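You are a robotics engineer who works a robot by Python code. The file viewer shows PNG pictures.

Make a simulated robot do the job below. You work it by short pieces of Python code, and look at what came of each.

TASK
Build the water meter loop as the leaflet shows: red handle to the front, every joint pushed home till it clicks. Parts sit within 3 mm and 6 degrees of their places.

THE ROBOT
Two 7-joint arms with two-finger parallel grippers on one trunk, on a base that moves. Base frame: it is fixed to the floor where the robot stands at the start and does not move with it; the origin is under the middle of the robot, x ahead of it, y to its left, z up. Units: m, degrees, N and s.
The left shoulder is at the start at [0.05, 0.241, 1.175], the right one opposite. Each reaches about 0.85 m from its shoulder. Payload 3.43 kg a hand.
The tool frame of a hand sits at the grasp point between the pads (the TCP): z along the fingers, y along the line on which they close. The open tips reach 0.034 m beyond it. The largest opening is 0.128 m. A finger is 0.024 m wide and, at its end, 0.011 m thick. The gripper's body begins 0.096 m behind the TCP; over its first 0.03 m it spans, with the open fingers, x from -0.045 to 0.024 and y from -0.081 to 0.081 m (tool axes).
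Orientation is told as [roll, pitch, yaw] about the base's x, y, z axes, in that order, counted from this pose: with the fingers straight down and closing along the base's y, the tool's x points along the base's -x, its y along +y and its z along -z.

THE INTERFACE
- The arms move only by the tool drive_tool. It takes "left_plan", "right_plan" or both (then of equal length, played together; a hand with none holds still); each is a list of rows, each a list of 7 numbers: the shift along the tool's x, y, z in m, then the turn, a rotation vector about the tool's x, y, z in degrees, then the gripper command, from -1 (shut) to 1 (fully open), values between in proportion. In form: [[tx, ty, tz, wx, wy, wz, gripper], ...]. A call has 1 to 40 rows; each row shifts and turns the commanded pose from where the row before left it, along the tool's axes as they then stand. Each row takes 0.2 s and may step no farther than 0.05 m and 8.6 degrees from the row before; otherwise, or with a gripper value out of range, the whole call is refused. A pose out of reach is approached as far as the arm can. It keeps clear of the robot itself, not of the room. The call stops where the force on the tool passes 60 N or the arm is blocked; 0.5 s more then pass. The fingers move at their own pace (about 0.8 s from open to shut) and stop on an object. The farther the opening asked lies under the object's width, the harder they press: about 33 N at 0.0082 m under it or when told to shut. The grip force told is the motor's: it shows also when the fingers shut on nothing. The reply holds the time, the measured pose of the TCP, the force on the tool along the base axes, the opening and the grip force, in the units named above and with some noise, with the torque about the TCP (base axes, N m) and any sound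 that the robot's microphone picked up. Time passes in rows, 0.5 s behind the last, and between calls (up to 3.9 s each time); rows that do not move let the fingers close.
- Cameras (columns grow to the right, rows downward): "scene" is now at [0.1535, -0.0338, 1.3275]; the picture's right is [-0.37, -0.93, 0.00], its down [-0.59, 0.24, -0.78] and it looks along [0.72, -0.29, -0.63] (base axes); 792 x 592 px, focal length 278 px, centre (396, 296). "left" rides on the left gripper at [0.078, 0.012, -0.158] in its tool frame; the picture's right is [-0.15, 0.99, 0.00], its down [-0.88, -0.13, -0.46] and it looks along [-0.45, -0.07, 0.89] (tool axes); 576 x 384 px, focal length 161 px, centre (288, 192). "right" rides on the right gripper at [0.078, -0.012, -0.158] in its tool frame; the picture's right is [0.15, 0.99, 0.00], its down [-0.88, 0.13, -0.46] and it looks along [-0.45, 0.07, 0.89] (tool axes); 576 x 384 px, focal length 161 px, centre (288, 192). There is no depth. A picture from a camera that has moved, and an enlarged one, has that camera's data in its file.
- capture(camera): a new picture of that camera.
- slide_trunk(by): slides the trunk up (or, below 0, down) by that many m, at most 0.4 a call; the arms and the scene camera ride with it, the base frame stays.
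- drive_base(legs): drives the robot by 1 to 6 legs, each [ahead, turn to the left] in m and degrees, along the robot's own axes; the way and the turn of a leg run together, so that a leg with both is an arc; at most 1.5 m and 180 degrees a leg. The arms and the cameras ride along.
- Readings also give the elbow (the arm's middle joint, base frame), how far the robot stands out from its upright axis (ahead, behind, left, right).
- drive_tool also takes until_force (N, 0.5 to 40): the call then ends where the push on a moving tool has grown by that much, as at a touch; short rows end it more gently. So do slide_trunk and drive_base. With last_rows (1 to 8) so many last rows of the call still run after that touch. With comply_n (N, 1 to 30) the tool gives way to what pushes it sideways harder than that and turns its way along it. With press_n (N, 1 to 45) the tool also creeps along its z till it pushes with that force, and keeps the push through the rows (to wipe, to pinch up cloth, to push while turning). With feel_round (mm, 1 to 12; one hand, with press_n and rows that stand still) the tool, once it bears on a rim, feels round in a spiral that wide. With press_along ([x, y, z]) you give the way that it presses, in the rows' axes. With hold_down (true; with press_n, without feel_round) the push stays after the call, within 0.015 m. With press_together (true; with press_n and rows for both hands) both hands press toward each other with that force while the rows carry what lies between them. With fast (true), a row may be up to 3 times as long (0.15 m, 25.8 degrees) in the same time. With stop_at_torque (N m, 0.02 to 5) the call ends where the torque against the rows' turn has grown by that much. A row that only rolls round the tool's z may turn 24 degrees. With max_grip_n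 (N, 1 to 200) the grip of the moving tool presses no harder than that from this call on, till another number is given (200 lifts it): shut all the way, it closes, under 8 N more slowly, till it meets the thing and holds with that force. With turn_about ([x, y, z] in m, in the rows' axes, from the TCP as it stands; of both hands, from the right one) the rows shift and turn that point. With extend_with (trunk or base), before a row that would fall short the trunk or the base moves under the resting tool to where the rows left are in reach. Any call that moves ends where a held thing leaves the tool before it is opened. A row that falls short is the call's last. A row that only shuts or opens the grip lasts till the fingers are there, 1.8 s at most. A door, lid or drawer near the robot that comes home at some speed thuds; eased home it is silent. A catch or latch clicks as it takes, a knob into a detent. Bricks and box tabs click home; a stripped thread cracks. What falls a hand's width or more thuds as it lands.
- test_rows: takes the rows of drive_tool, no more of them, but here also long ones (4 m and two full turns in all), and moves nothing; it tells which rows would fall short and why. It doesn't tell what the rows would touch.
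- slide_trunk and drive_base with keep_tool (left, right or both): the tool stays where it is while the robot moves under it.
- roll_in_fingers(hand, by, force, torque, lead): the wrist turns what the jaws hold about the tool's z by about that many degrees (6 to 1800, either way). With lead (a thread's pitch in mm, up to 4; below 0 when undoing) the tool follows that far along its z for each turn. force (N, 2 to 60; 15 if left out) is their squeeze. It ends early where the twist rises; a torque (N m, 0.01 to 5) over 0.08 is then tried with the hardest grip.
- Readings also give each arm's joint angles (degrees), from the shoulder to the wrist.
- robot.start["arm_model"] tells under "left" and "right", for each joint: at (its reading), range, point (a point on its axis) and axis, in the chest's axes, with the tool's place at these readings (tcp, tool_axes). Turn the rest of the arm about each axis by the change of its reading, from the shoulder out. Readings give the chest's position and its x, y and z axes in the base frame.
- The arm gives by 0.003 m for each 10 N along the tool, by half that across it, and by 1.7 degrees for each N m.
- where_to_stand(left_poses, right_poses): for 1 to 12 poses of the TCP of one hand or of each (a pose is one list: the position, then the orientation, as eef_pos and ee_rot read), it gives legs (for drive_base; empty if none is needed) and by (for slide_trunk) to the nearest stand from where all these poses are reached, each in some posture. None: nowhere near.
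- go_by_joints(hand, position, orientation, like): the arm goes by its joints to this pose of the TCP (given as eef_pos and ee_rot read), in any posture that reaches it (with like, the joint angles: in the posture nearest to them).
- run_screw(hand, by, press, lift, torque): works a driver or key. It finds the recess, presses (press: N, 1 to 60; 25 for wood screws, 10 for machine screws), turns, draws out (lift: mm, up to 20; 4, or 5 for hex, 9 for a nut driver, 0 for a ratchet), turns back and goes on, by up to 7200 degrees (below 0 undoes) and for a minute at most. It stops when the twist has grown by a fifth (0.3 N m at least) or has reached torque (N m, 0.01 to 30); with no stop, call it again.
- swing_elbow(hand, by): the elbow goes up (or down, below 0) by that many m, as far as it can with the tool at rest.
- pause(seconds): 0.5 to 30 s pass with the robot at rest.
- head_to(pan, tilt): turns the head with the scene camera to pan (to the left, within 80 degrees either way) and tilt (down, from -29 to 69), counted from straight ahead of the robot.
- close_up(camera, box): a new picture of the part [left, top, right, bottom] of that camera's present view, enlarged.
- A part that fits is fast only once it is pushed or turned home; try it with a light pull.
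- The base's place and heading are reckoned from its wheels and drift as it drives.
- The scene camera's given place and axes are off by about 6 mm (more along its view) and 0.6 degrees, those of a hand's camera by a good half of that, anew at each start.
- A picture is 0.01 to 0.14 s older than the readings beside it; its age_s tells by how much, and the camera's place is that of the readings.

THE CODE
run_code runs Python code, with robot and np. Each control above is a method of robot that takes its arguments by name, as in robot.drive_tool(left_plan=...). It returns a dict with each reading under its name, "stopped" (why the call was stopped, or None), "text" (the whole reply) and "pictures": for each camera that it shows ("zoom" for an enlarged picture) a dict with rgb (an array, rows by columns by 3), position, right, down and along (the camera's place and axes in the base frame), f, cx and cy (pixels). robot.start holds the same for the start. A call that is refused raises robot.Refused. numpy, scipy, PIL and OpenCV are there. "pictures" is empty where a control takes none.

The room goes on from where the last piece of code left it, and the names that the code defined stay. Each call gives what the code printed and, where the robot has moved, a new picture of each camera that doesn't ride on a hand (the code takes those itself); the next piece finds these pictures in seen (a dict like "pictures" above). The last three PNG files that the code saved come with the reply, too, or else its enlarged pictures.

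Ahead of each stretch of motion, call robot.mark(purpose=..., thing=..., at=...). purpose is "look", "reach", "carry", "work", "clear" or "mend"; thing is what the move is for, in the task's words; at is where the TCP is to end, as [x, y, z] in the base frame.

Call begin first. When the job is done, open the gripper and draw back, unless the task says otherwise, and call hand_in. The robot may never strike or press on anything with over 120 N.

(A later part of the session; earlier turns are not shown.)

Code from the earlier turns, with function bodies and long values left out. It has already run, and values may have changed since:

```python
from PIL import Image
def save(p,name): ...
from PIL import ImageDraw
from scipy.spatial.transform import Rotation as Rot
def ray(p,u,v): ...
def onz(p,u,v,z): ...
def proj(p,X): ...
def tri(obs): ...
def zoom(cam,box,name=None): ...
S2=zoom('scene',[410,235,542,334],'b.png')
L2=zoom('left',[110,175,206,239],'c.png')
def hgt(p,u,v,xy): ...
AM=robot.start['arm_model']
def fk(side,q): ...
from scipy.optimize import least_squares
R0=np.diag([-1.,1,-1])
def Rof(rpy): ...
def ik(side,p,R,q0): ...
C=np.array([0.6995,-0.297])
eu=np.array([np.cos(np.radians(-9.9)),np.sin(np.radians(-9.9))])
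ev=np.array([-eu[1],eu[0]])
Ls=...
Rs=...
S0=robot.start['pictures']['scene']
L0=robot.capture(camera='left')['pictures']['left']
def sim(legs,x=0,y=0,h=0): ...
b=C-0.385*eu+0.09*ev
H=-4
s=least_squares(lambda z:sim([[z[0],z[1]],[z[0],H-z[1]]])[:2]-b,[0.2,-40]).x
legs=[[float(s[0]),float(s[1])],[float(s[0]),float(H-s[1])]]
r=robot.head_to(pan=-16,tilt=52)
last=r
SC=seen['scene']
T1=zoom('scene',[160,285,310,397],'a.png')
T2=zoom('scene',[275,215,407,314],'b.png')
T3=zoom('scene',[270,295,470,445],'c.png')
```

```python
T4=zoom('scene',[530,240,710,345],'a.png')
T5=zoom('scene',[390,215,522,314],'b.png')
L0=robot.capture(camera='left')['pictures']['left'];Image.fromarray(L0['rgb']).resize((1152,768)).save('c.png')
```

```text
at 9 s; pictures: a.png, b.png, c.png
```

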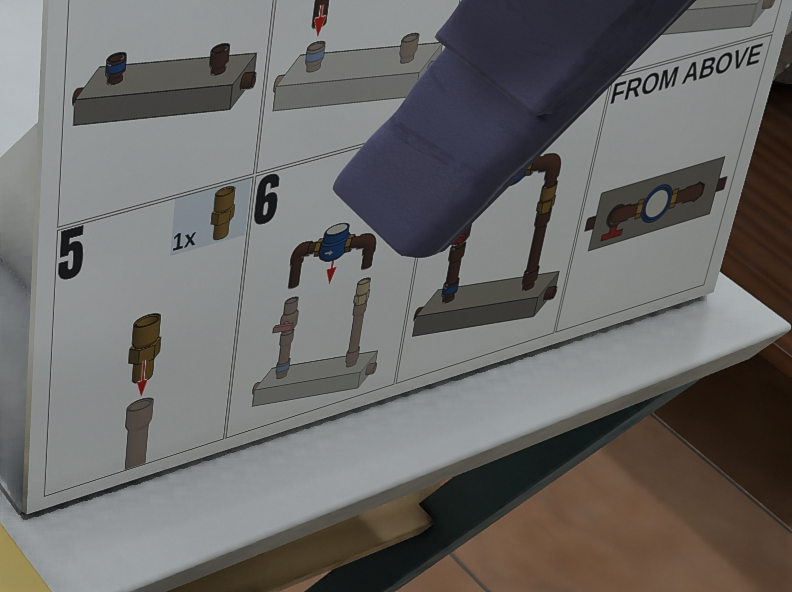

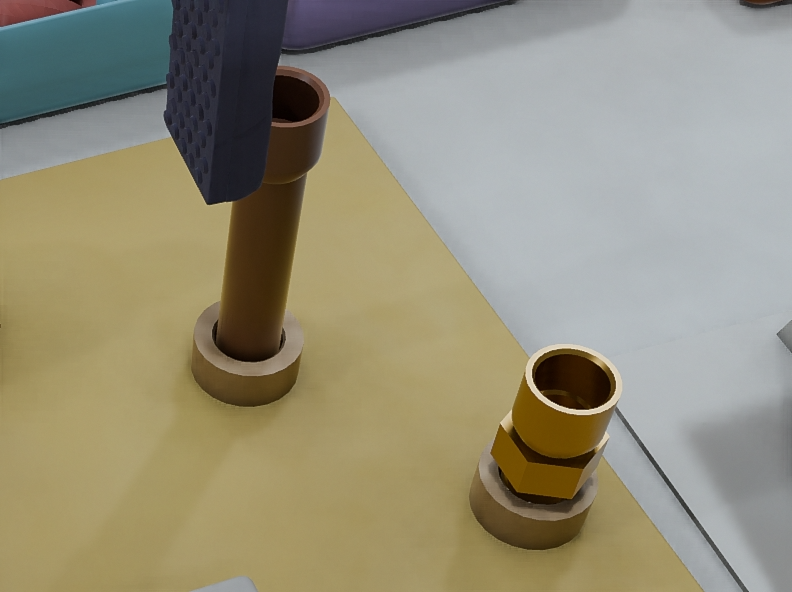

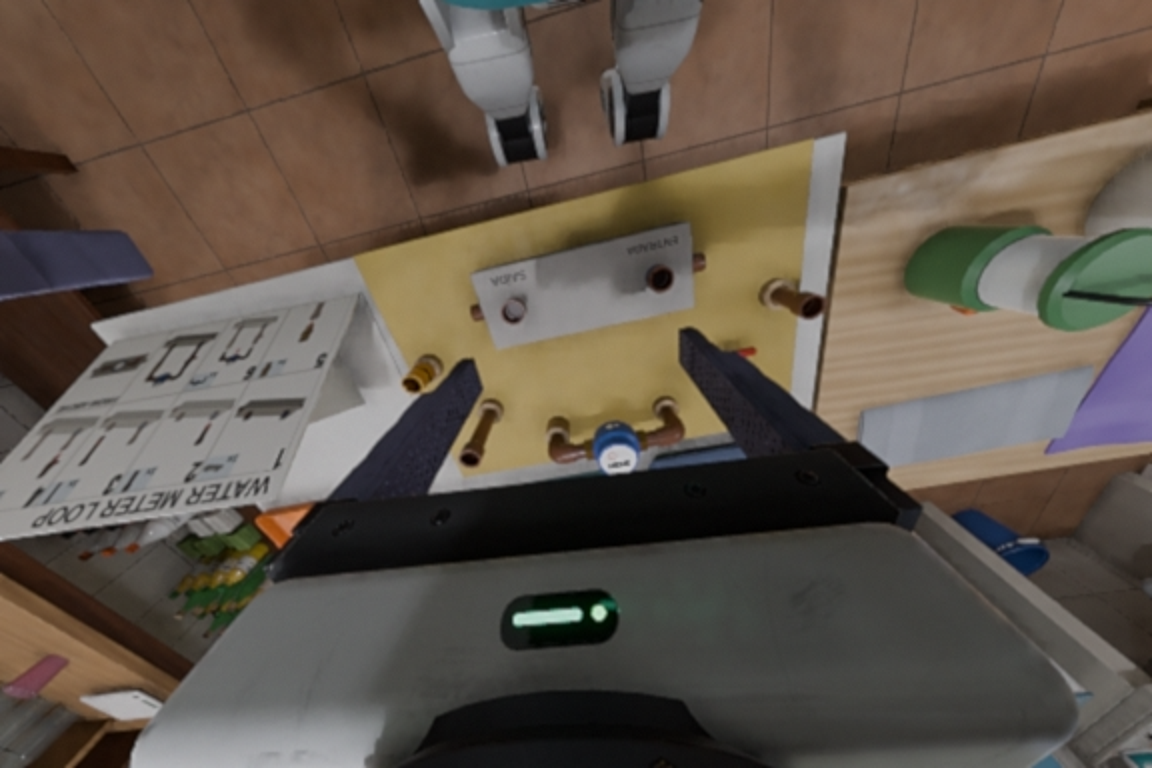

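```python
import cv2
from scipy.ndimage import map_coordinates,gaussian_filter,gaussian_filter1d
SZ={'scene':(792,592),'left':(576,384),'right':(576,384)}
def zoom_at(cam,X,half=0.035):
    p=robot.capture(camera=cam)['pictures'][cam];W,Hh=SZ[cam]
    u,v=proj(p,X);z=(np.array(X)-p['position'])@p['along']
    h=max(Hh/6,2*half*p['f']/z);w=h*W/Hh
    l=np.clip(u-w/2,0,W-w);t=np.clip(v-h/2,0,Hh-h)
    q=zoom(cam,[round(l),round(t),round(l)+int(w),round(t)+int(h)]);q['cam']=cam
    return q
def samp(p,P,sig=1.0):
    uv=proj(p,P);im=np.asarray(p['rgb']).astype(float)
    return np.stack([map_coordinates(gaussian_filter(im[...,c],sig),[uv[...,1]-0.5,uv[...,0]-0.5],order=1,mode='nearest') for c in range(3)],-1)
def ringfit(p,X,r0=0.0145,search=0.012,sign=1,ch=0):
    X=np.array(X,float);th=np.linspace(0,2*np.pi,90,endpoint=False);D=np.stack([np.cos(th),np.sin(th),0*th],-1)
    res=0.0002;n=int((r0*1.4+search+0.006)/res);g=np.arange(-n,n+1)*res
    G=X+np.stack([*np.meshgrid(g,g,indexing='ij'),np.zeros((len(g),len(g)))],-1)
    im=samp(p,G);I=np.sqrt(im[...,ch]+8)*sign
    def at(P): return map_coordinates(I,[(P[...,0]-X[0])/res+n,(P[...,1]-X[1])/res+n],order=1,mode='nearest')
    best=(-1e9,)
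    s=np.arange(-search,search+1e-6,0.0005);O=np.stack([*np.meshgrid(s,s),np.zeros((len(s),len(s)))],-1).reshape(-1,1,3)+X
    for r in np.arange(0.88,1.13,0.03)*r0:
        sc=np.clip(at(O+D*(r+0.0009))-at(O+D*(r-0.0009)),-2,2).mean(1);i=sc.argmax()
        if sc[i]>best[0]:best=(sc[i],O[i,0],r)
    c,r=best[1].copy(),best[2]
    for it in range(3):
        rr=r+np.arange(-0.0015,0.0015,0.00005);pr=at(c+D[:,None]*rr[None,:,None]);gr=gaussian_filter1d(pr,4,axis=1,order=1)
        E=c+D*rr[gr.argmax(1)][:,None]
        so=least_squares(lambda z:(np.hypot(E[:,0]-z[0],E[:,1]-z[1])-z[2])*1000,[c[0],c[1],r],loss='cauchy',f_scale=0.2,x_scale=0.001);c[:2]=so.x[:2];r=so.x[2]
    vis=np.clip(255*(im/255)**0.7,0,255).astype('uint8').copy()
    for P in c+D*r: cv2.circle(vis,(int(round((P[1]-X[1])/res+n)),int(round((P[0]-X[0])/res+n))),1,(0,255,0),-1)
    return dict(p=p,c=c,r=r,uv=proj(p,c),rms=float(np.median(abs(so.fun))),vis=cv2.resize(vis[::-1,::-1].copy(),(260,260)))
def montage(ims,name,cols=5):
    h,w=ims[0].shape[:2];rows=(len(ims)+cols-1)//cols;M=np.zeros((rows*h,min(cols,len(ims))*w,3),'uint8')
    for i,m in enumerate(ims):M[i//cols*h:i//cols*h+h,i%cols*w:i%cols*w+w]=m
    Image.fromarray(M).save(name)
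P={'short':onz(SC,190,360,0.852),'valve':onz(SC,235,298.5,0.8586),'in':onz(SC,312,367,0.8365),'out':onz(SC,420,331,0.8365),'brass':onz(SC,485.5,278,0.8315),'long':onz(SC,438,231,0.905)}
print(P)
OBS=[];ims=[]
for cam,names in [('scene',['short','valve','in','out','brass']),('left',['short','in','out','brass','long']),('right',['short','valve','in','out','brass'])]:
    for n in names:
        f=ringfit(zoom_at(cam,P[n]),P[n],search=0.018);f['n']=n;OBS.append(f);ims.append(f['vis']);print(cam,n,f['c'],round(f['r'],5),round(f['rms'],2))
montage(ims,'a.png')
```

```text
{'short': array([0.7962, 0.0061, 0.852 ]), 'valve': array([ 0.8913, -0.0915,  0.8586]), 'in': array([ 0.6824, -0.1736,  0.8365]), 'out': array([ 0.6459, -0.3817,  0.8365]), 'brass': array([ 0.6886, -0.5905,  0.8315]), 'long': array([ 0.8101, -0.5341,  0.905 ])}
scene short [0.7955 0.0051 0.852 ] 0.01405 0.05
scene valve [ 0.8902 -0.0923  0.8586] 0.01396 0.05
scene in [ 0.6836 -0.1733  0.8365] 0.0141 0.05
scene out [ 0.6455 -0.3828  0.8365] 0.0142 0.05
scene brass [ 0.6867 -0.589   0.8315] 0.01406 0.11
left short [0.796  0.0133 0.852 ] 0.01397 0.05
left in [ 0.6828 -0.1652  0.8365] 0.01396 0.05
left out [ 0.6438 -0.3752  0.8365] 0.01577 0.05
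left brass [ 0.6848 -0.5827  0.8315] 0.01552 0.09
left long [ 0.8084 -0.5243  0.905 ] 0.01381 0.11
right short [0.7908 0.0211 0.852 ] 0.01703 0.6
right valve [ 0.877  -0.0768  0.8586] 0.01696 0.26
right in [ 0.6768 -0.1588  0.8365] 0.01276 0.1
right out [ 0.6618 -0.3893  0.8365] 0.01567 0.52
right brass [ 0.6796 -0.5976  0.8315] 0.0131 0.85
at 9 s; pictures: a.png
```

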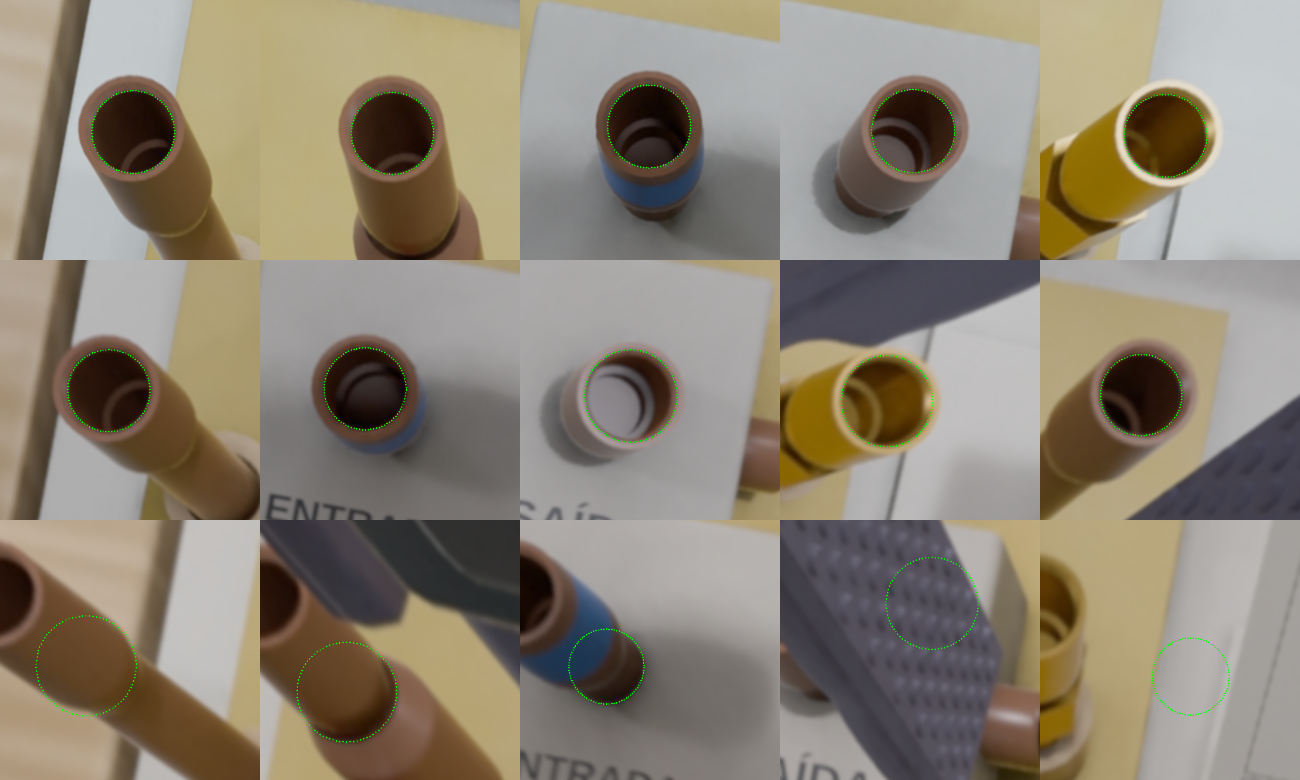

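```python
OBS=OBS[:10]
def pose(r,s): return np.array(r[s+'_eef_pos']),Rof(r[s+'_ee_rot'])
def tips(r,s):
    p,R=pose(r,s);w=r[s+'_grip_width']/2
    return [p+R@np.array([x,y,0.034]) for x in(-0.012,0.012) for y in(-w,w)]
def draw(p,pts,name,k=1):
    im=Image.fromarray(p['rgb']);im=im.resize((im.width*k,im.height*k),Image.LANCZOS);d=ImageDraw.Draw(im)
    for X in pts:
        if (np.array(X)-p['position'])@p['along']<0.01: continue
        u,v=proj(p,X)*k;d.ellipse([u-2,v-2,u+2,v+2],fill=(0,255,0))
    im.save(name)
Rr=robot.capture(camera='right');print(Rr['text']);Rr=Rr['pictures']['right'];print({k:v for k,v in Rr.items() if k!='rgb'})
pts=tips(last,'left')+tips(last,'right')+list(P.values())
draw(Rr,pts,'a.png',2);draw(L0,pts,'b.png',2);draw(SC,pts,'c.png',2)
```

```text
taken
{'position': array([ 0.3897, -0.5363,  1.2942]), 'right': array([ 0.1099,  0.9939, -0.0001]), 'down': array([ 0.8843, -0.0978,  0.4566]), 'along': array([ 0.4538, -0.0503, -0.8896]), 'f': 161.3, 'cx': 288.0, 'cy': 192.0, 'age_s': 0.054}
at 9 s; pictures: a.png, b.png, c.png
```

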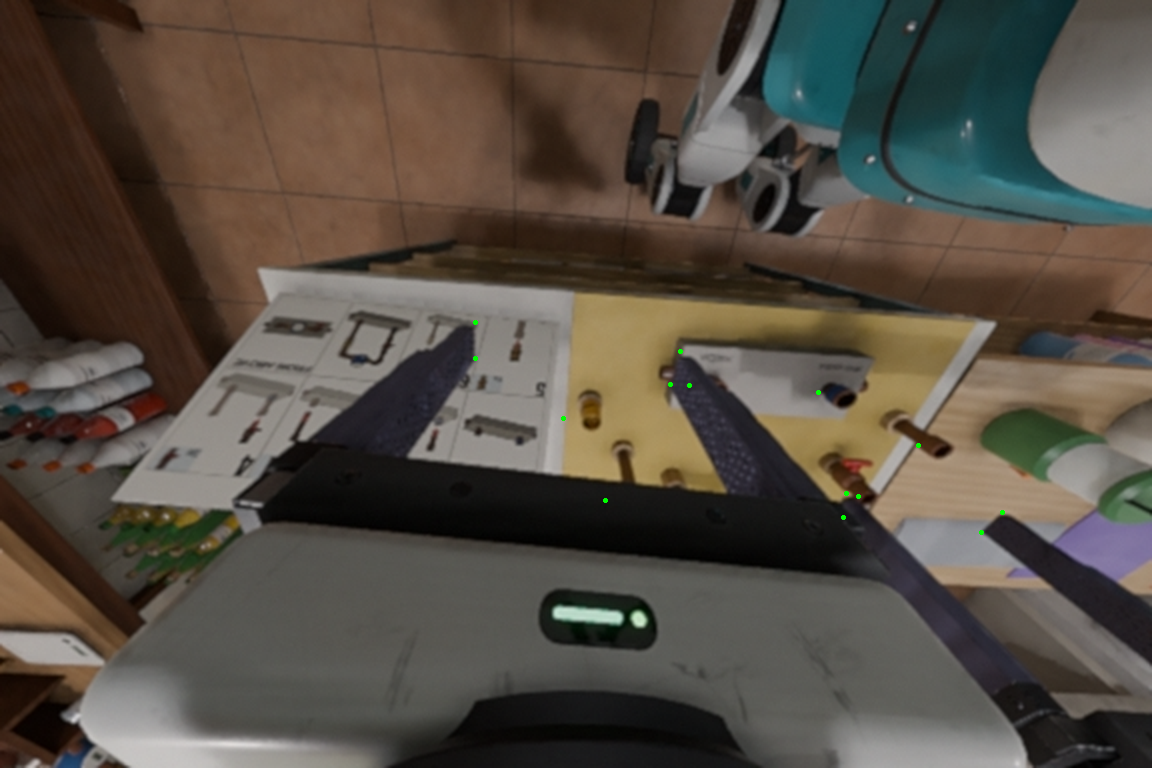

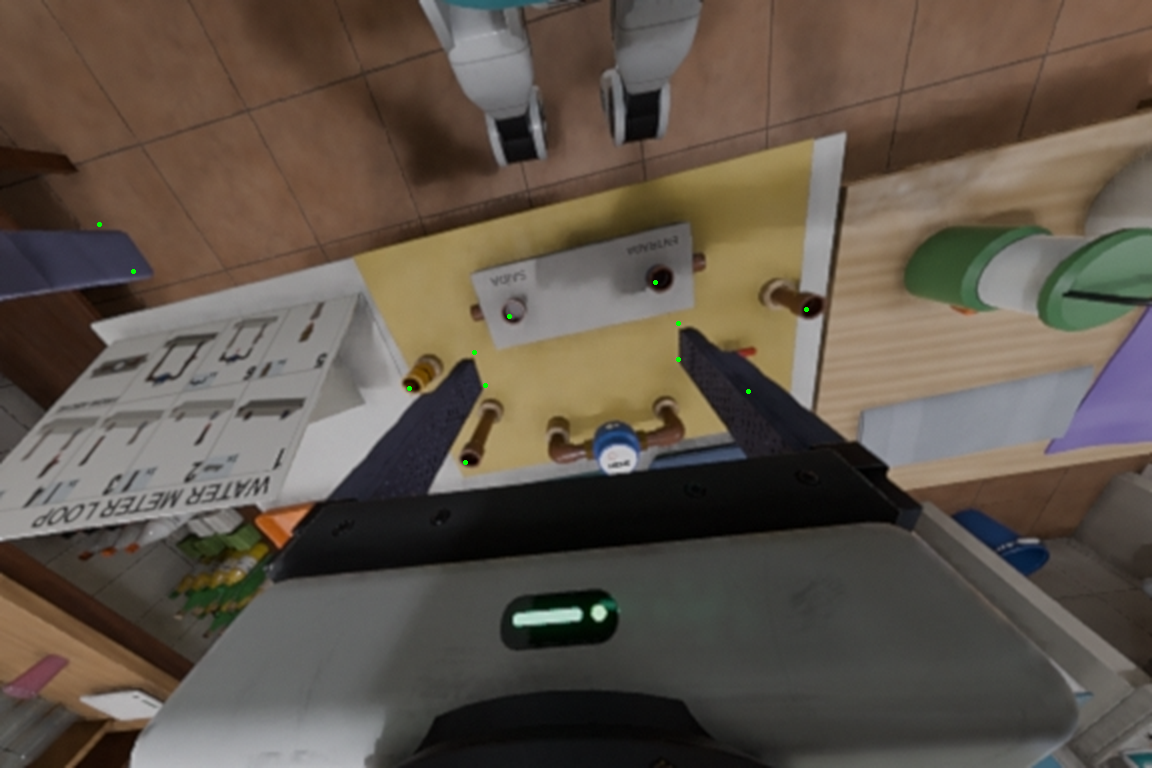

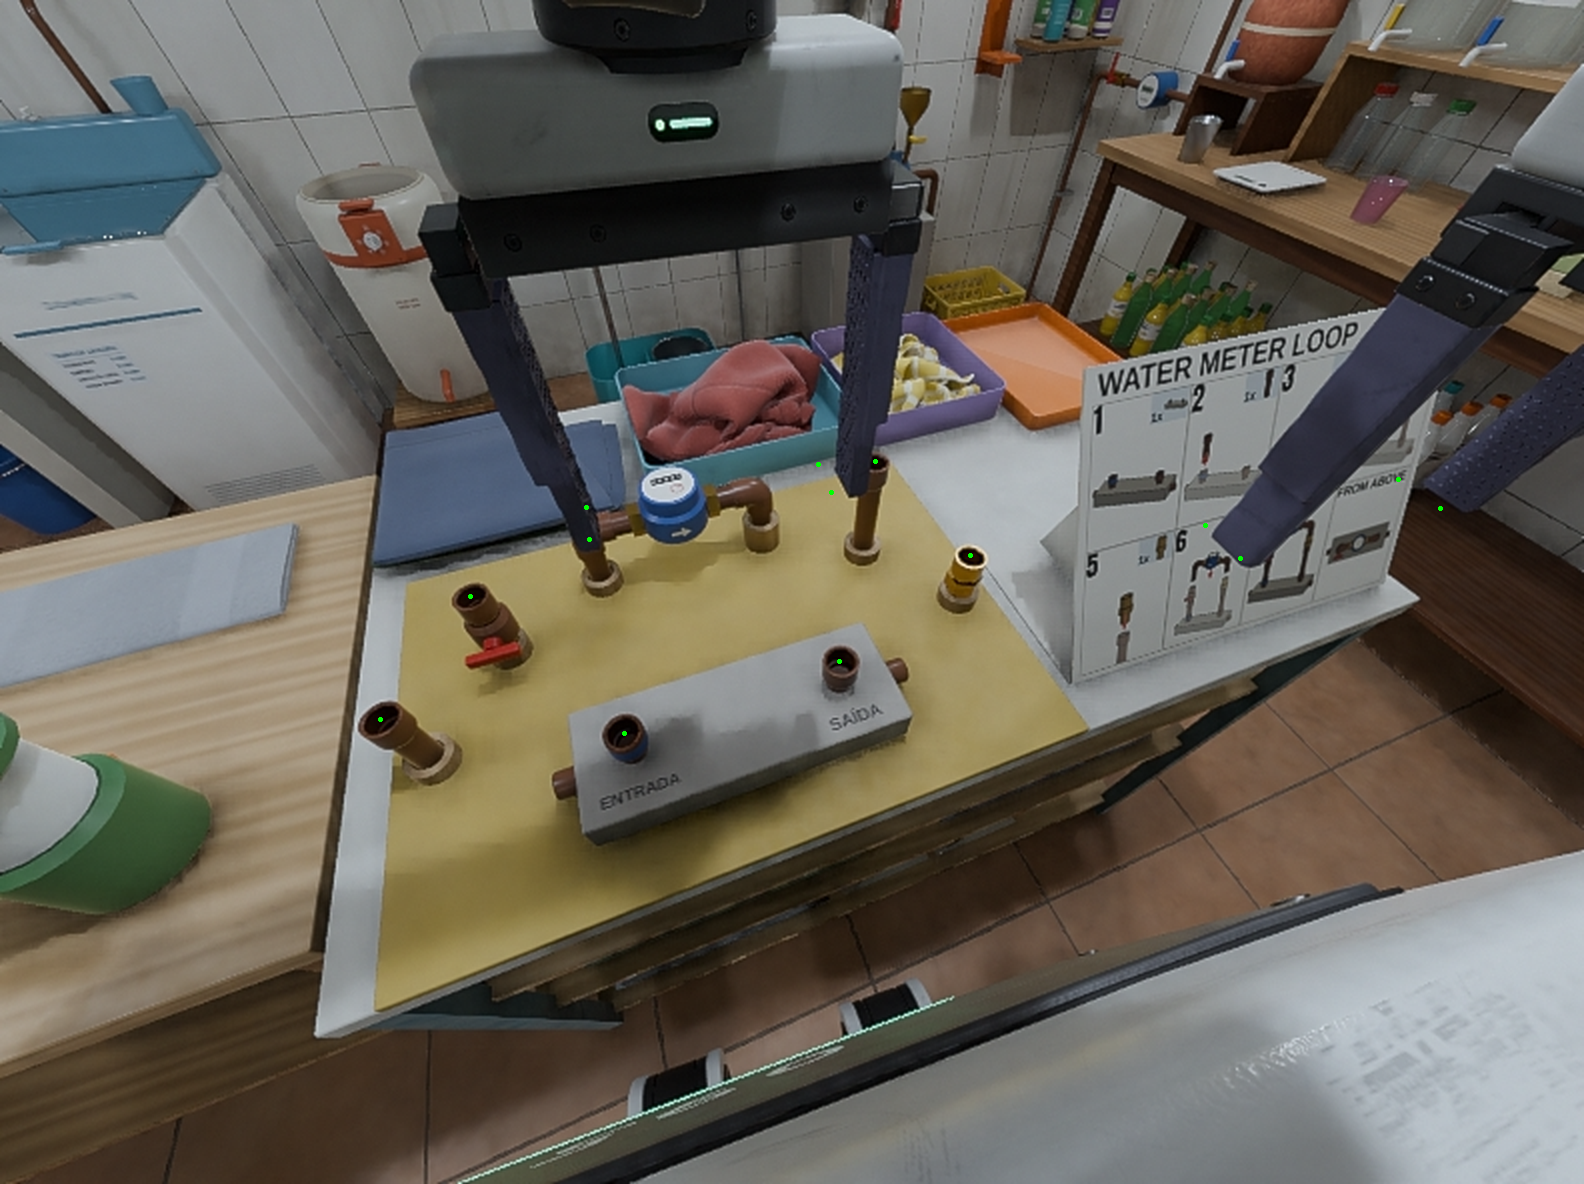

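```python
for n,uv in [('short',(939,450)),('in',(845,399)),('brass',(590,421)),('valve',(866,496))]:
    o=[(f['p'],*f['uv']) for f in OBS if f['n']==n]+[(Rr,uv[0]/2,uv[1]/2)]
    X,e=tri(o);print(n,X,e);P[n]=X
P['out']=onz(SC,420,331,P['in'][2]);P['long']=onz(SC,438,231,P['in'][2]+0.062)
OBS=[];ims=[]
for cam,names in [('scene',['short','valve','in','out','brass']),('left',['short','in','out','brass','long']),('right',['short','valve','in','brass'])]:
    for n in names:
        f=ringfit(zoom_at(cam,P[n]),P[n],r0=0.0122,search=0.012);f['n']=n;OBS.append(f);ims.append(f['vis']);print(cam,n,f['c'],round(f['r'],5),round(f['rms'],2))
montage(ims,'a.png')
```

```text
short [ 0.7711 -0.0099  0.8912] [0.0057, 0.0042, 0.0025]
in [ 0.6655 -0.1736  0.8834] [0.0068, 0.0054, 0.0026]
brass [ 0.6668 -0.5474  0.8798] [0.0065, 0.0058, 0.002]
valve [ 0.8493 -0.1022  0.9009] [0.0018, 0.0018]
scene short [ 0.7639 -0.0123  0.8912] 0.01285 0.05
scene valve [ 0.8467 -0.1022  0.9009] 0.01267 0.05
scene in [ 0.6581 -0.1757  0.8834] 0.0127 0.05
scene out [ 0.6238 -0.3644  0.8834] 0.0128 0.05
scene brass [ 0.6604 -0.5494  0.8798] 0.01265 0.1
left short [ 0.7758 -0.0094  0.8912] 0.01276 0.05
left in [ 0.6711 -0.1732  0.8834] 0.01253 0.05
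left out [ 0.6359 -0.3606  0.8834] 0.01327 0.18
left brass [ 0.6727 -0.5474  0.8798] 0.0139 0.07
left long [ 0.7835 -0.4953  0.9454] 0.01239 0.1
right short [0.7764 0.0002 0.8912] 0.01242 0.23
right valve [ 0.858  -0.0944  0.9009] 0.01202 0.2
right in [ 0.6692 -0.169   0.8834] 0.01241 0.1
right brass [ 0.6694 -0.5432  0.8798] 0.0129 0.21
at 9 s; pictures: a.png
```

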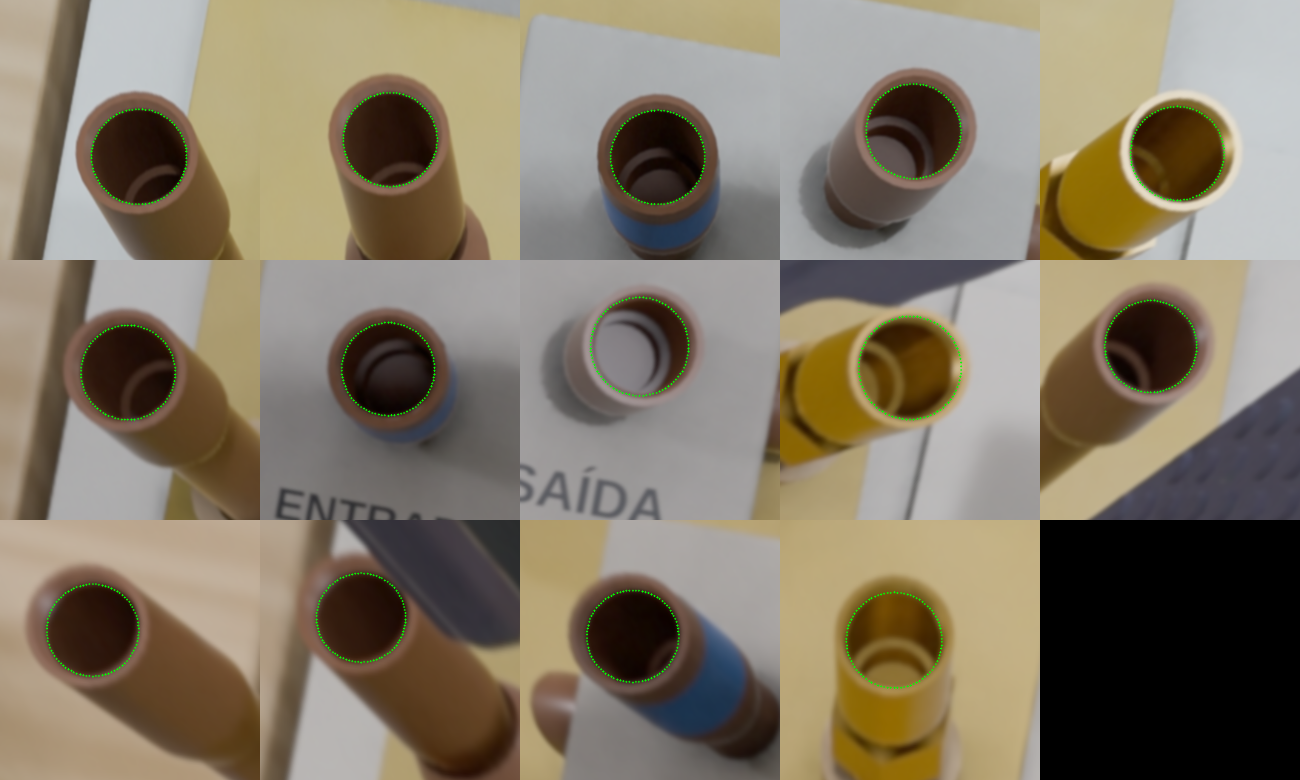

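```python
TP=[];ims=[]
def crop(p,X,h=100,k=2,gam=0.6,pts=()):
    u,v=proj(p,X);u0=int(u)-h;v0=int(v)-h
    im=Image.fromarray((255*(p['rgb']/255.)**gam).astype('uint8')).crop((u0,v0,u0+2*h,v0+2*h)).resize((int(2*h*k),int(2*h*k)),Image.BICUBIC);d=ImageDraw.Draw(im)
    for Y in pts:
        a,b=(proj(p,Y)-[u0,v0])*k;d.ellipse([a-1,b-1,a+1,b+1],fill=(0,255,0))
    return np.array(im),(u0,v0)
for cam,s,sg in [('left','left',-1),('left','left',1),('right','right',-1),('right','right',1),('scene','left',-1),('scene','left',1),('scene','right',-1),('right','left',1)]:
    p,R=pose(last,s);X=p+R@[0,sg*0.064,0.034];z=zoom_at(cam,X,0.02)
    im,o=crop(z,X,k=1.75,pts=[X,X+R[:,0]*0.012,X-R[:,0]*0.012]);ims.append(im);TP.append((cam,s,sg,X,z,o))
montage(ims,'a.png',4)
```

```text
at 9 s; pictures: a.png
```

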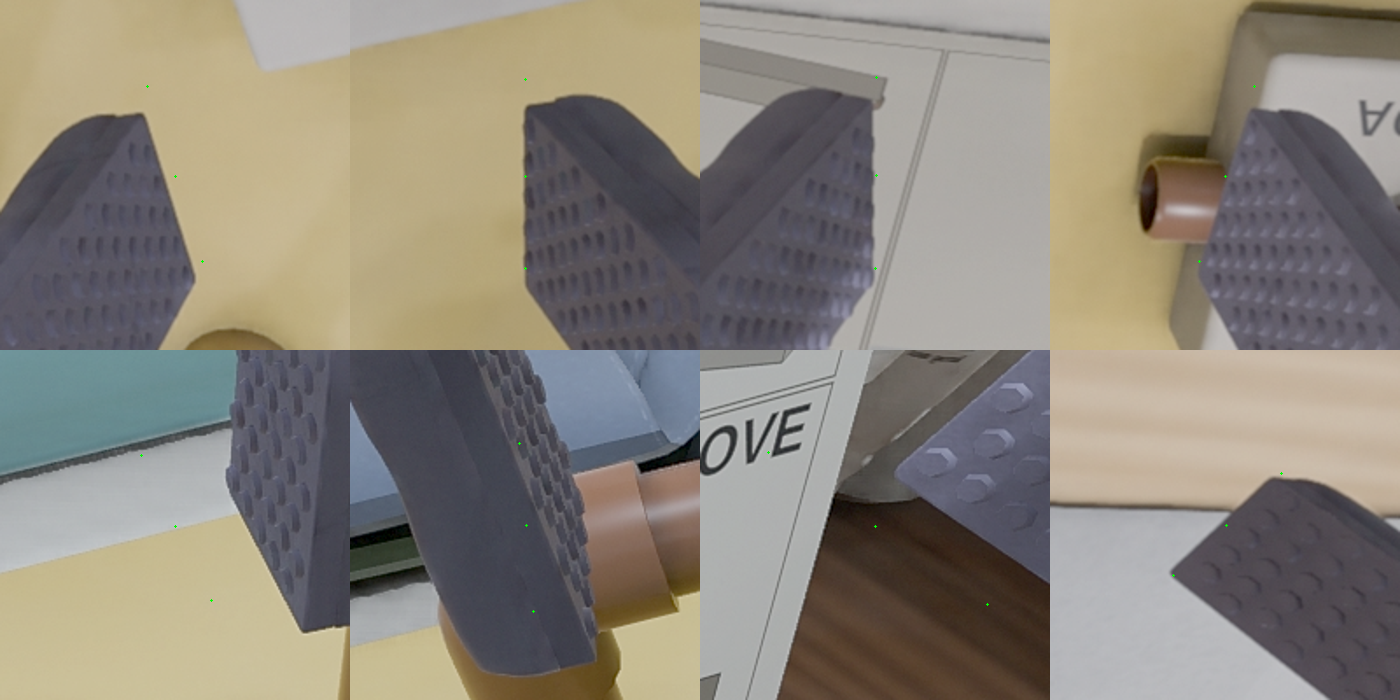

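```python
tipuv={0:[(143,114),(195,280)],1:[(177,106),(175,284)],2:[(171,99),(172,278)],3:[(202,109),(150,275)],4:[(303,282),(227,137)],5:[(244,311),None],6:[None,(194,121)],7:[(226,128),(121,223)]}
TOBS=[]
for i,l in tipuv.items():
    cam,s,sg,X,z,o=TP[i]
    for sx,uv in zip((1,-1),l):
        if uv: TOBS.append(dict(p=z,pose=pose(last,s),sg=sg,sx=sx,uv=np.array(uv)/1.75+o))
CAL={c:np.zeros(6) for c in SZ}
def cor(p,cal=None):
    c=(cal or CAL)[p['cam']];A=np.stack([p['right'],p['down'],p['along']],1);B=A@Rot.from_rotvec(c[3:]).as_matrix()
    q=dict(p);q['position']=p['position']+A@c[:3];q['right'],q['down'],q['along']=B.T;return q
def BA(obs,P,verbose=True,same=[('in','out')]):
    global CAL,FG
    names=sorted({f['n'] for f in obs});cams=list(SZ)
    def un(x): return {c:x[6*i:6*i+6] for i,c in enumerate(cams)},x[18:22],{n:x[22+3*i:25+3*i] for i,n in enumerate(names)}
    def err(q,X,uv): return (proj(q,X)-uv)/q['f']*((X-q['position'])@q['along'])
    def F(x,show=False):
        cal,g,Q=un(x);r=[]
        for c in cams:
            k=1 if c=='scene' else 0.55
            r+=list(cal[c]/(k*np.array([.005,.005,.008,.009,.009,.009])))
        r+=list(g/[.001,.001,.0007,.001])
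        for t in TOBS:
            p,R=t['pose'];X=p+R@[g[0]+t['sx']*(0.012+g[1]),t['sg']*(0.064+g[2]),0.034+g[3]]
            e=err(cor(t['p'],cal),X,t['uv']);r+=list(e/0.0006)
        for f in obs:
            q=cor(f['p'],cal);e=err(q,Q[f['n']],f['uv']);d=np.linalg.norm(Q[f['n']]-q['position']);r+=list(e/(0.0002+0.001*d))
            if show and np.linalg.norm(e)>0.0008: print('  resid',f['p']['cam'],f['n'],(e*1000).round(1))
        for a,b in same:
            if a in Q and b in Q: r.append((Q[a][2]-Q[b][2])/0.0002)
        for n in names: r.append((Q[n][2]-P[n][2])/0.02)
        return np.array(r)
    x0=np.r_[np.concatenate([CAL[c] for c in cams]),np.zeros(4),np.concatenate([P[n] for n in names])]
    s=least_squares(F,x0,x_scale=0.001,loss='soft_l1',f_scale=2);CAL,FG,Q=un(s.x);sd=un(np.sqrt(np.diag(np.linalg.inv(s.jac.T@s.jac))))[2]
    if verbose:
        F(s.x,True);print('cost',round(s.cost,1),'finger',FG)
        for c in cams: print(c,(CAL[c][:3]*1000).round(1),np.degrees(CAL[c][3:]).round(2))
        for n in names: print(n,Q[n],(sd[n]*1000).round(1))
    P.update(Q)
BA(OBS,P)
d=P['in']-P['out'];print(np.linalg.norm(d),np.degrees(np.arctan2(-d[0],d[1])))
for T in (T1,T2,T3,T4,T5,SC):T['cam']='scene'
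L0['cam']='left';Rr['cam']='right'
print('leaflet TL',tri([(cor(SC),542,184.5),(cor(L0),139,250)]),'BL',tri([(cor(SC),536.5,341),(cor(L0),180.5,147),(cor(Rr),282,159.5)]))
print('matFR',tri([(cor(SC),543.5,363),(cor(L0),177,129),(cor(Rr),287,147)]),'matFL',tri([(cor(SC),187.5,504),(cor(L0),407.5,70),(cor(Rr),488.5,160)]))
for z in (0.85,0.86):
    a=onz(cor(T1),388,232,z);b=onz(cor(T1),518,191,z);d=a-b;print('handle',a,b,np.degrees(np.arctan2(-d[0],d[1])))
    a=onz(cor(T1),402,263,z);b=onz(cor(T1),528,224,z);d=a-b;print('handle',a,b,np.degrees(np.arctan2(-d[0],d[1])))
a=onz(cor(T3),62,244,0.845);b=onz(cor(T3),632,66,0.845);d=a-b;print('block',a,b,np.degrees(np.arctan2(-d[0],d[1])))
```

```text
cost 6.4 finger [-0.0002 -0.0004  0.0009  0.0001]
scene [-8.4 -4.2  4. ] [ 0.08 -0.    0.32]
left [ 0.2 -1.3 -1.4] [0.28 0.04 0.06]
right [ 0.9 -2.1 -1.9] [-0.17 -0.18  0.11]
brass [ 0.6686 -0.5439  0.8807] [1.6 1.  2.1]
in [ 0.6672 -0.1716  0.8865] [1.5 1.2 2.2]
long [ 0.7797 -0.4928  0.9454] [12.3 14.3 20. ]
out [ 0.632  -0.3582  0.8865] [1.5 0.9 2.2]
short [ 0.7682 -0.0125  0.9006] [2.7 3.2 3.3]
valve [ 0.8534 -0.0998  0.9056] [3.4 2.5 3.1]
0.18982679389817628 -10.689632032913808
leaflet TL (array([ 0.6789, -0.6154,  1.0607]), [0.0004, 0.0004]) BL (array([ 0.527 , -0.5721,  0.8107]), [0.0022, 0.0038, 0.0049])
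matFR (array([ 0.4872, -0.5502,  0.8089]), [0.0009, 0.0009, 0.0003]) matFL (array([0.5999, 0.0621, 0.8067]), [0.0026, 0.0012, 0.0032])
handle [ 0.8373 -0.0683  0.85  ] [ 0.8308 -0.1132  0.85  ] -8.132644294184278
handle [ 0.8212 -0.0699  0.85  ] [ 0.8145 -0.1128  0.85  ] -8.959884285137036
handle [ 0.8285 -0.071   0.86  ] [ 0.8222 -0.115   0.86  ] -8.132644294184269
handle [ 0.8128 -0.0726  0.86  ] [ 0.8062 -0.1145  0.86  ] -8.95988428513704
block [ 0.732  -0.1354  0.845 ] [ 0.6788 -0.416   0.845 ] -10.723331834564561
at 9 s; pictures: none, as the robot has not moved
```

```python
from scipy.spatial.transform import Slerp
G={'left':1.0,'right':1.0}
def gw(w): return float(np.clip(w/0.064-1,-1,1))
def rounded(pts,rad):
    pts=[np.array(p,float) for p in pts];out=[pts[0]]
    for i in range(1,len(pts)-1):
        a,b,c=pts[i-1:i+2];la=np.linalg.norm(a-b);lc=np.linalg.norm(c-b)
        p0=b+(a-b)/la*min(rad,la/2);p2=b+(c-b)/lc*min(rad,lc/2)
        out+=[(1-t)**2*p0+2*t*(1-t)*b+t*t*p2 for t in np.linspace(0,1,15)]
    return np.array(out+[pts[-1]])
def plan(s,pts,R1=None,g=None,step=0.035,dstep=6.5,rad=0.03,start=None,n=None,rspan=(0,1),gspan=(0,0.8),nmin=3):
    p0,Ra=start or pose(last,s);R1=Ra if R1 is None else R1;g0=G[s];g=g0 if g is None else g
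    W=rounded([p0]+list(pts),rad);S=np.r_[0,np.cumsum(np.linalg.norm(np.diff(W,axis=0),axis=1)+1e-9)]
    rv=Rot.from_matrix(Ra.T@R1).as_rotvec();ang=np.degrees(np.linalg.norm(rv))/(rspan[1]-rspan[0])
    n=n or int(max(nmin,np.ceil(max(S[-1]/step,ang/dstep))+2))
    w=np.minimum(1,np.minimum(np.arange(1,n+1),np.arange(n,0,-1))/3.);t=np.cumsum(w)/w.sum()
    rows=[];p,R=p0,Ra
    for ti in t:
        pn=np.array([np.interp(ti*S[-1],S,W[:,k]) for k in range(3)])
        Rn=Ra@Rot.from_rotvec(rv*np.clip((ti-rspan[0])/(rspan[1]-rspan[0]),0,1)).as_matrix()
        rows.append([*map(float,R.T@(pn-p)),*map(float,np.degrees(Rot.from_matrix(R.T@Rn).as_rotvec())),float(g0+(g-g0)*np.clip((ti-gspan[0])/(gspan[1]-gspan[0]),0,1))]);p,R=pn,Rn
    return rows
def brief(r,s):
    o='right' if s=='left' else 'left'
    print('\n'.join(l for l in r['text'].split('\n') if not l.startswith((o,'trunk','stands','chest axes','head'))))
def run(s,rows,**kw):
    global last
    r=robot.drive_tool(**{s+'_plan':rows},**kw);G[s]=rows[-1][6];last=r;brief(r,s);return r
YAW=-10.7
pre=P['short']+[0,0,0.065]
rows=plan('left',[pre+[0,0,0.04],pre],Rof([0,0,YAW]),gw(0.06))
print(len(rows),robot.test_rows(left_plan=rows)['text'])
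robot.mark(purpose='reach',thing='short pipe',at=list(map(float,P['short']+[0,0,0.002])))
r=run('left',rows);print(r['pictures'].keys())
```

```text
13 every row is in reach
t: 12.4
left_eef_pos: [0.7686, -0.013, 0.9638]
left_ee_rot: [0.0, 0.2, -10.6]
left_force: [-0.1, 0.6, -0.8]
left_ft_torque: [0.0, 0.02, -0.01]
left_grip_width: 0.06
left_gripper_force: 0.0
left_joint angles: [93.1, 54.4, -89.1, 110.6, 93.1, -92.6, 60.3]
left_elbow: [0.6534, 0.2659, 1.1877]
left joints allow a turn about the tool's z of: [230.0, -110.0]
robot x, y, heading: [0.2909, -0.1365, -14.5]
chest position: [0.2927, -0.1391, 1.1757]
stops so far: 1
dict_keys([])
at 12 s; pictures: scene
```

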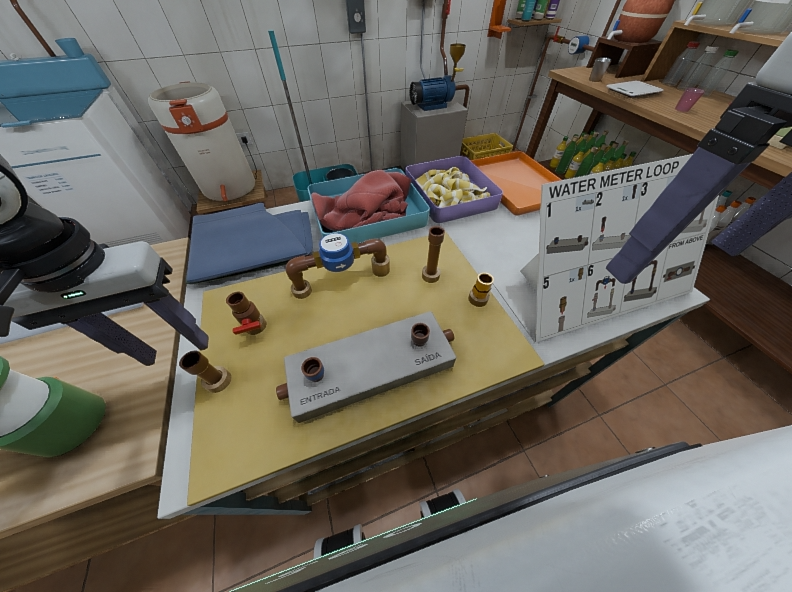

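```python
def look(cam,n,X=None,search=0.006,r0=0.0125,**kw):
    X=P[n] if X is None else X
    z=zoom_at(cam,X);f=ringfit(cor(z),X,r0=r0,search=search,**kw);f['p']=z;f['n']=n;print(cam,n,f['c'],round(f['r'],5),round(f['rms'],2));return f
def cap(cam,name=None,k=2):
    p=robot.capture(camera=cam)['pictures'][cam];p['cam']=cam
    if name: Image.fromarray(p['rgb']).resize((SZ[cam][0]*k,SZ[cam][1]*k),Image.LANCZOS).save(name)
    return p
new=[look('left',n) for n in ['short','valve','in','out','brass','long']]+[look('scene','long')]
montage([f['vis'] for f in new],'a.png');L0=cap('left','b.png')
V1=zoom_at('left',P['valve']+[-0.02,0,-0.04],0.05);save(V1,'c.png')
```

```text
left short [ 0.7681 -0.012   0.9006] 0.01263 0.05
left valve [ 0.8542 -0.0982  0.9056] 0.01144 0.44
left in [ 0.6667 -0.1718  0.8865] 0.01264 0.05
left out [ 0.6315 -0.3595  0.8865] 0.01246 0.1
left brass [ 0.6764 -0.5413  0.8807] 0.00986 0.49
left long [ 0.7801 -0.4945  0.9454] 0.01143 0.45
scene long [ 0.7802 -0.4935  0.9454] 0.01249 0.05
at 12 s; pictures: a.png, b.png, c.png
```

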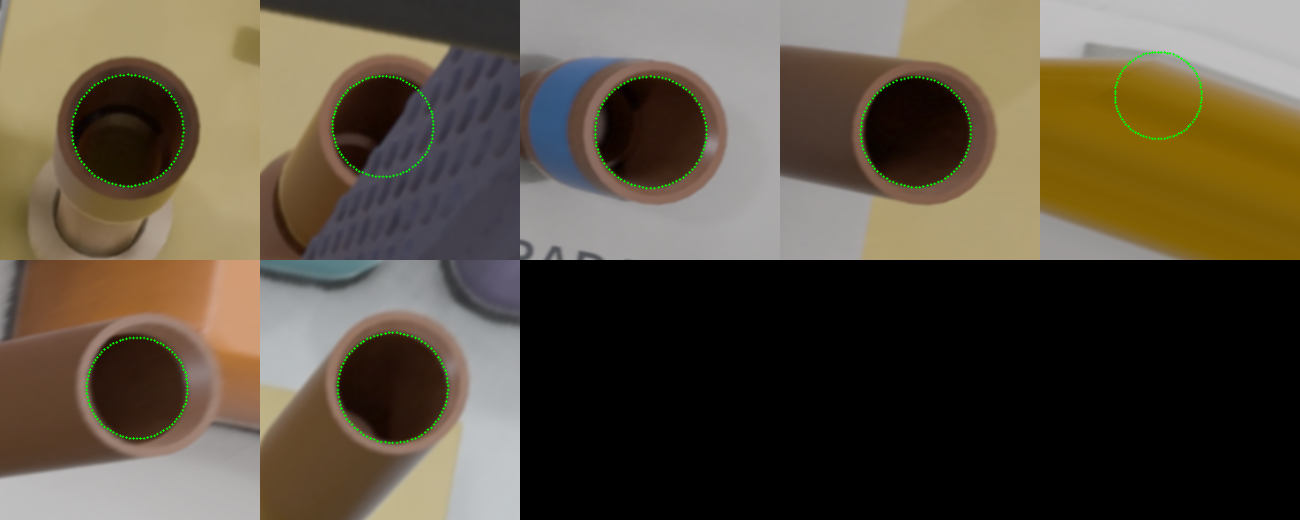

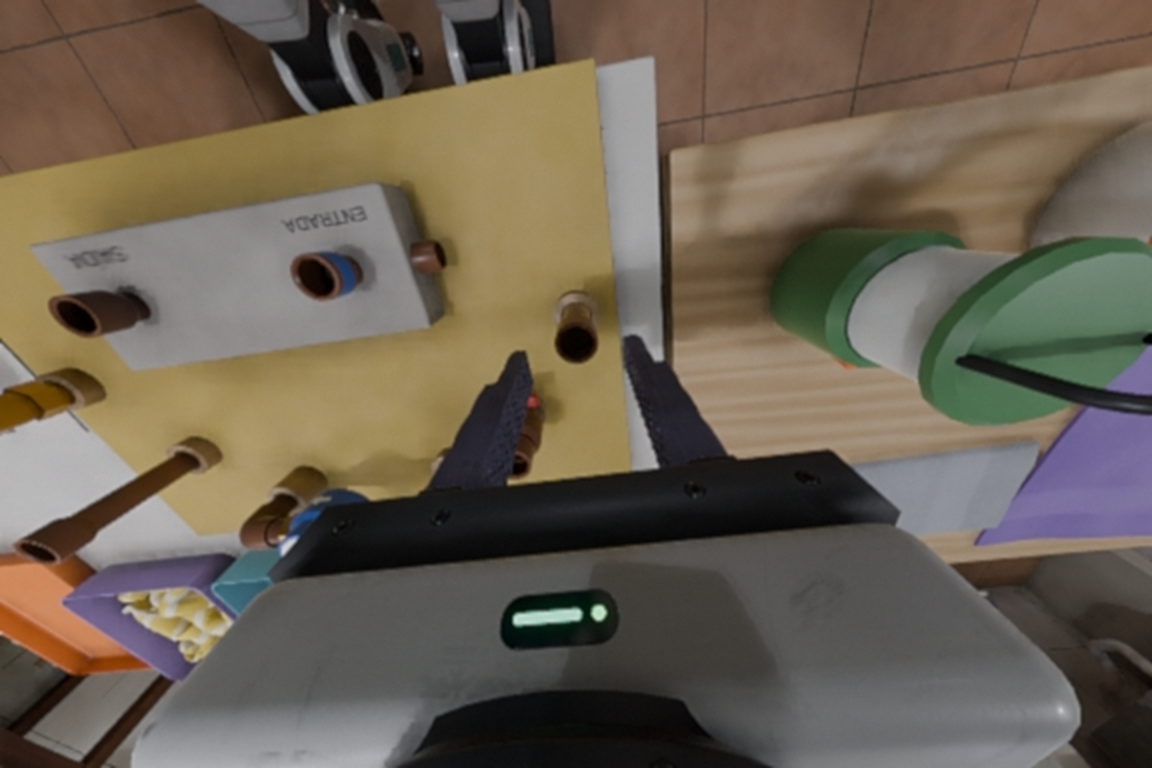

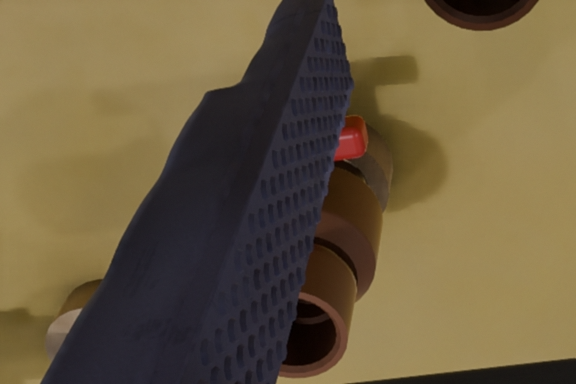

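```python
OBS+=[new[i] for i in (0,2,3,5,6)];BA(OBS,P)
g=P['short']+[0,0,-0.009]
rows=plan('left',[g],Rof([0,0,YAW]),gw(0.05),step=0.02)
rows+=[[0,0,0,0,0,0,-1]]
r=run('left',rows)
save(zoom_at('left',g,0.05),'a.png');save(zoom_at('scene',g-[0,0,0.02],0.07),'b.png')
```

```text
cost 6.9 finger [-0.0002 -0.0004  0.0009  0.    ]
scene [-8.3 -4.5  3.8] [ 0.02 -0.03  0.31]
left [-0.1 -1.2 -1.4] [0.31 0.1  0.07]
right [ 0.7 -2.  -1.8] [-0.13 -0.14  0.12]
brass [ 0.6685 -0.5437  0.8804] [1.4 0.9 1.7]
in [ 0.6669 -0.1715  0.8869] [1.1 0.5 1.2]
long [ 0.7798 -0.4928  0.9454] [1.4 0.9 1.5]
out [ 0.6317 -0.3579  0.8869] [1.2 0.8 1.2]
short [ 0.7681 -0.0121  0.9005] [1.1 0.5 1.4]
valve [ 0.8533 -0.0994  0.9056] [2.2 1.2 2. ]
t: 14.7
left_eef_pos: [0.7676, -0.0117, 0.8918]
left_ee_rot: [-0.2, -0.3, -10.7]
left_force: [0.7, 0.0, 0.4]
left_ft_torque: [0.03, -0.02, 0.0]
left_grip_width: 0.0309
left_gripper_force: 32.9
left_joint angles: [84.8, 54.6, -92.4, 110.7, 84.7, -84.6, 60.4]
left_elbow: [0.6507, 0.2651, 1.1581]
left joints allow a turn about the tool's z of: [230.0, -110.0]
robot x, y, heading: [0.2909, -0.1365, -14.5]
chest position: [0.2927, -0.1391, 1.1757]
stops so far: 1
at 15 s; pictures: scene, a.png, b.png
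```

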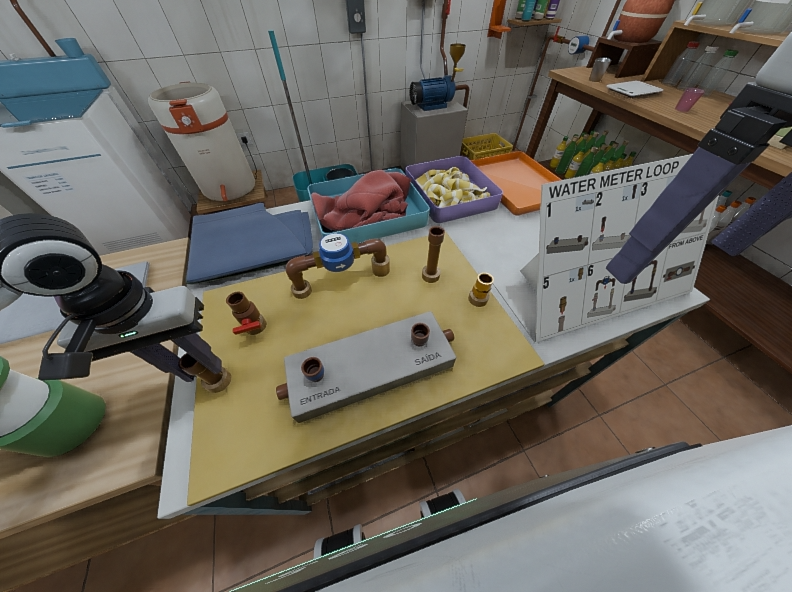

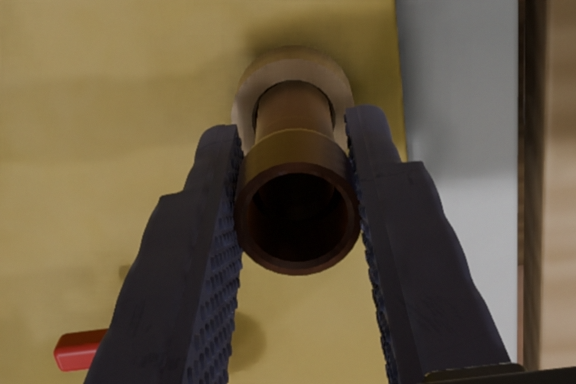

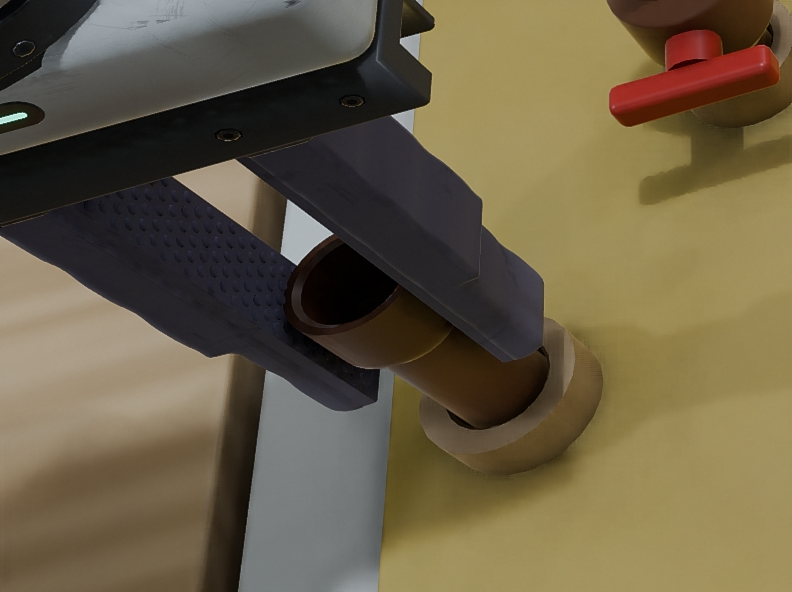

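```python
def fl(x): return [float(v) for v in x]
p,R=pose(last,'left')
tgt=np.r_[P['in'][:2],0.985]
robot.mark(purpose='carry',thing='short pipe',at=fl(np.r_[P['in'][:2],0.95]))
rows=plan('left',[np.r_[p[:2],1.0],np.r_[tgt[:2],1.003],tgt],Rof([0,0,YAW]),step=0.025,rad=0.05)
r=run('left',rows)
def guide(cam,X,name,half=0.05,up=0.09,ctr=0.03,rad=0.0125,gam=0.7):
    z=zoom_at(cam,X+[0,0,ctr],half);q=cor(z);k=2 if cam!='scene' else 1.5
    im=Image.fromarray((255*(z['rgb']/255.)**gam).astype('uint8'));im=im.resize((int(im.width*k),int(im.height*k)),Image.BICUBIC);d=ImageDraw.Draw(im)
    v=X-q['position'];n=np.array([-v[1],v[0],0]);D=np.linalg.norm(n);n/=D;t=-np.r_[v[:2],0]/D;a=min(rad/D,1)
    for sg in(-1,1):
        for h in np.arange(0,up,0.005):
            u,w=proj(q,X+rad*(sg*n*np.sqrt(1-a*a)+t*a)+[0,0,h])*k;d.ellipse([u-1,w-1,u+1,w+1],fill=(0,255,0))
    im.save(name);return z
Z=[guide(c,P['in'],c+'.png') for c in ['scene','left','right']]
```

```text
t: 17.9
left_eef_pos: [0.6645, -0.1719, 0.9837]
left_ee_rot: [0.2, 0.2, -10.6]
left_force: [-0.8, -0.2, 0.1]
left_ft_torque: [0.04, 0.02, 0.03]
left_grip_width: 0.0309
left_gripper_force: 33.1
left_joint angles: [95.7, 26.3, -87.7, 113.2, 96.8, -92.5, 91.2]
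left_elbow: [0.7054, 0.1237, 1.2079]
left joints allow a turn about the tool's z of: [260.0, -80.0]
robot x, y, heading: [0.2909, -0.1365, -14.5]
chest position: [0.2906, -0.1401, 1.1756]
stops so far: 1
at 18 s; pictures: scene, scene.png, left.png, right.png
```

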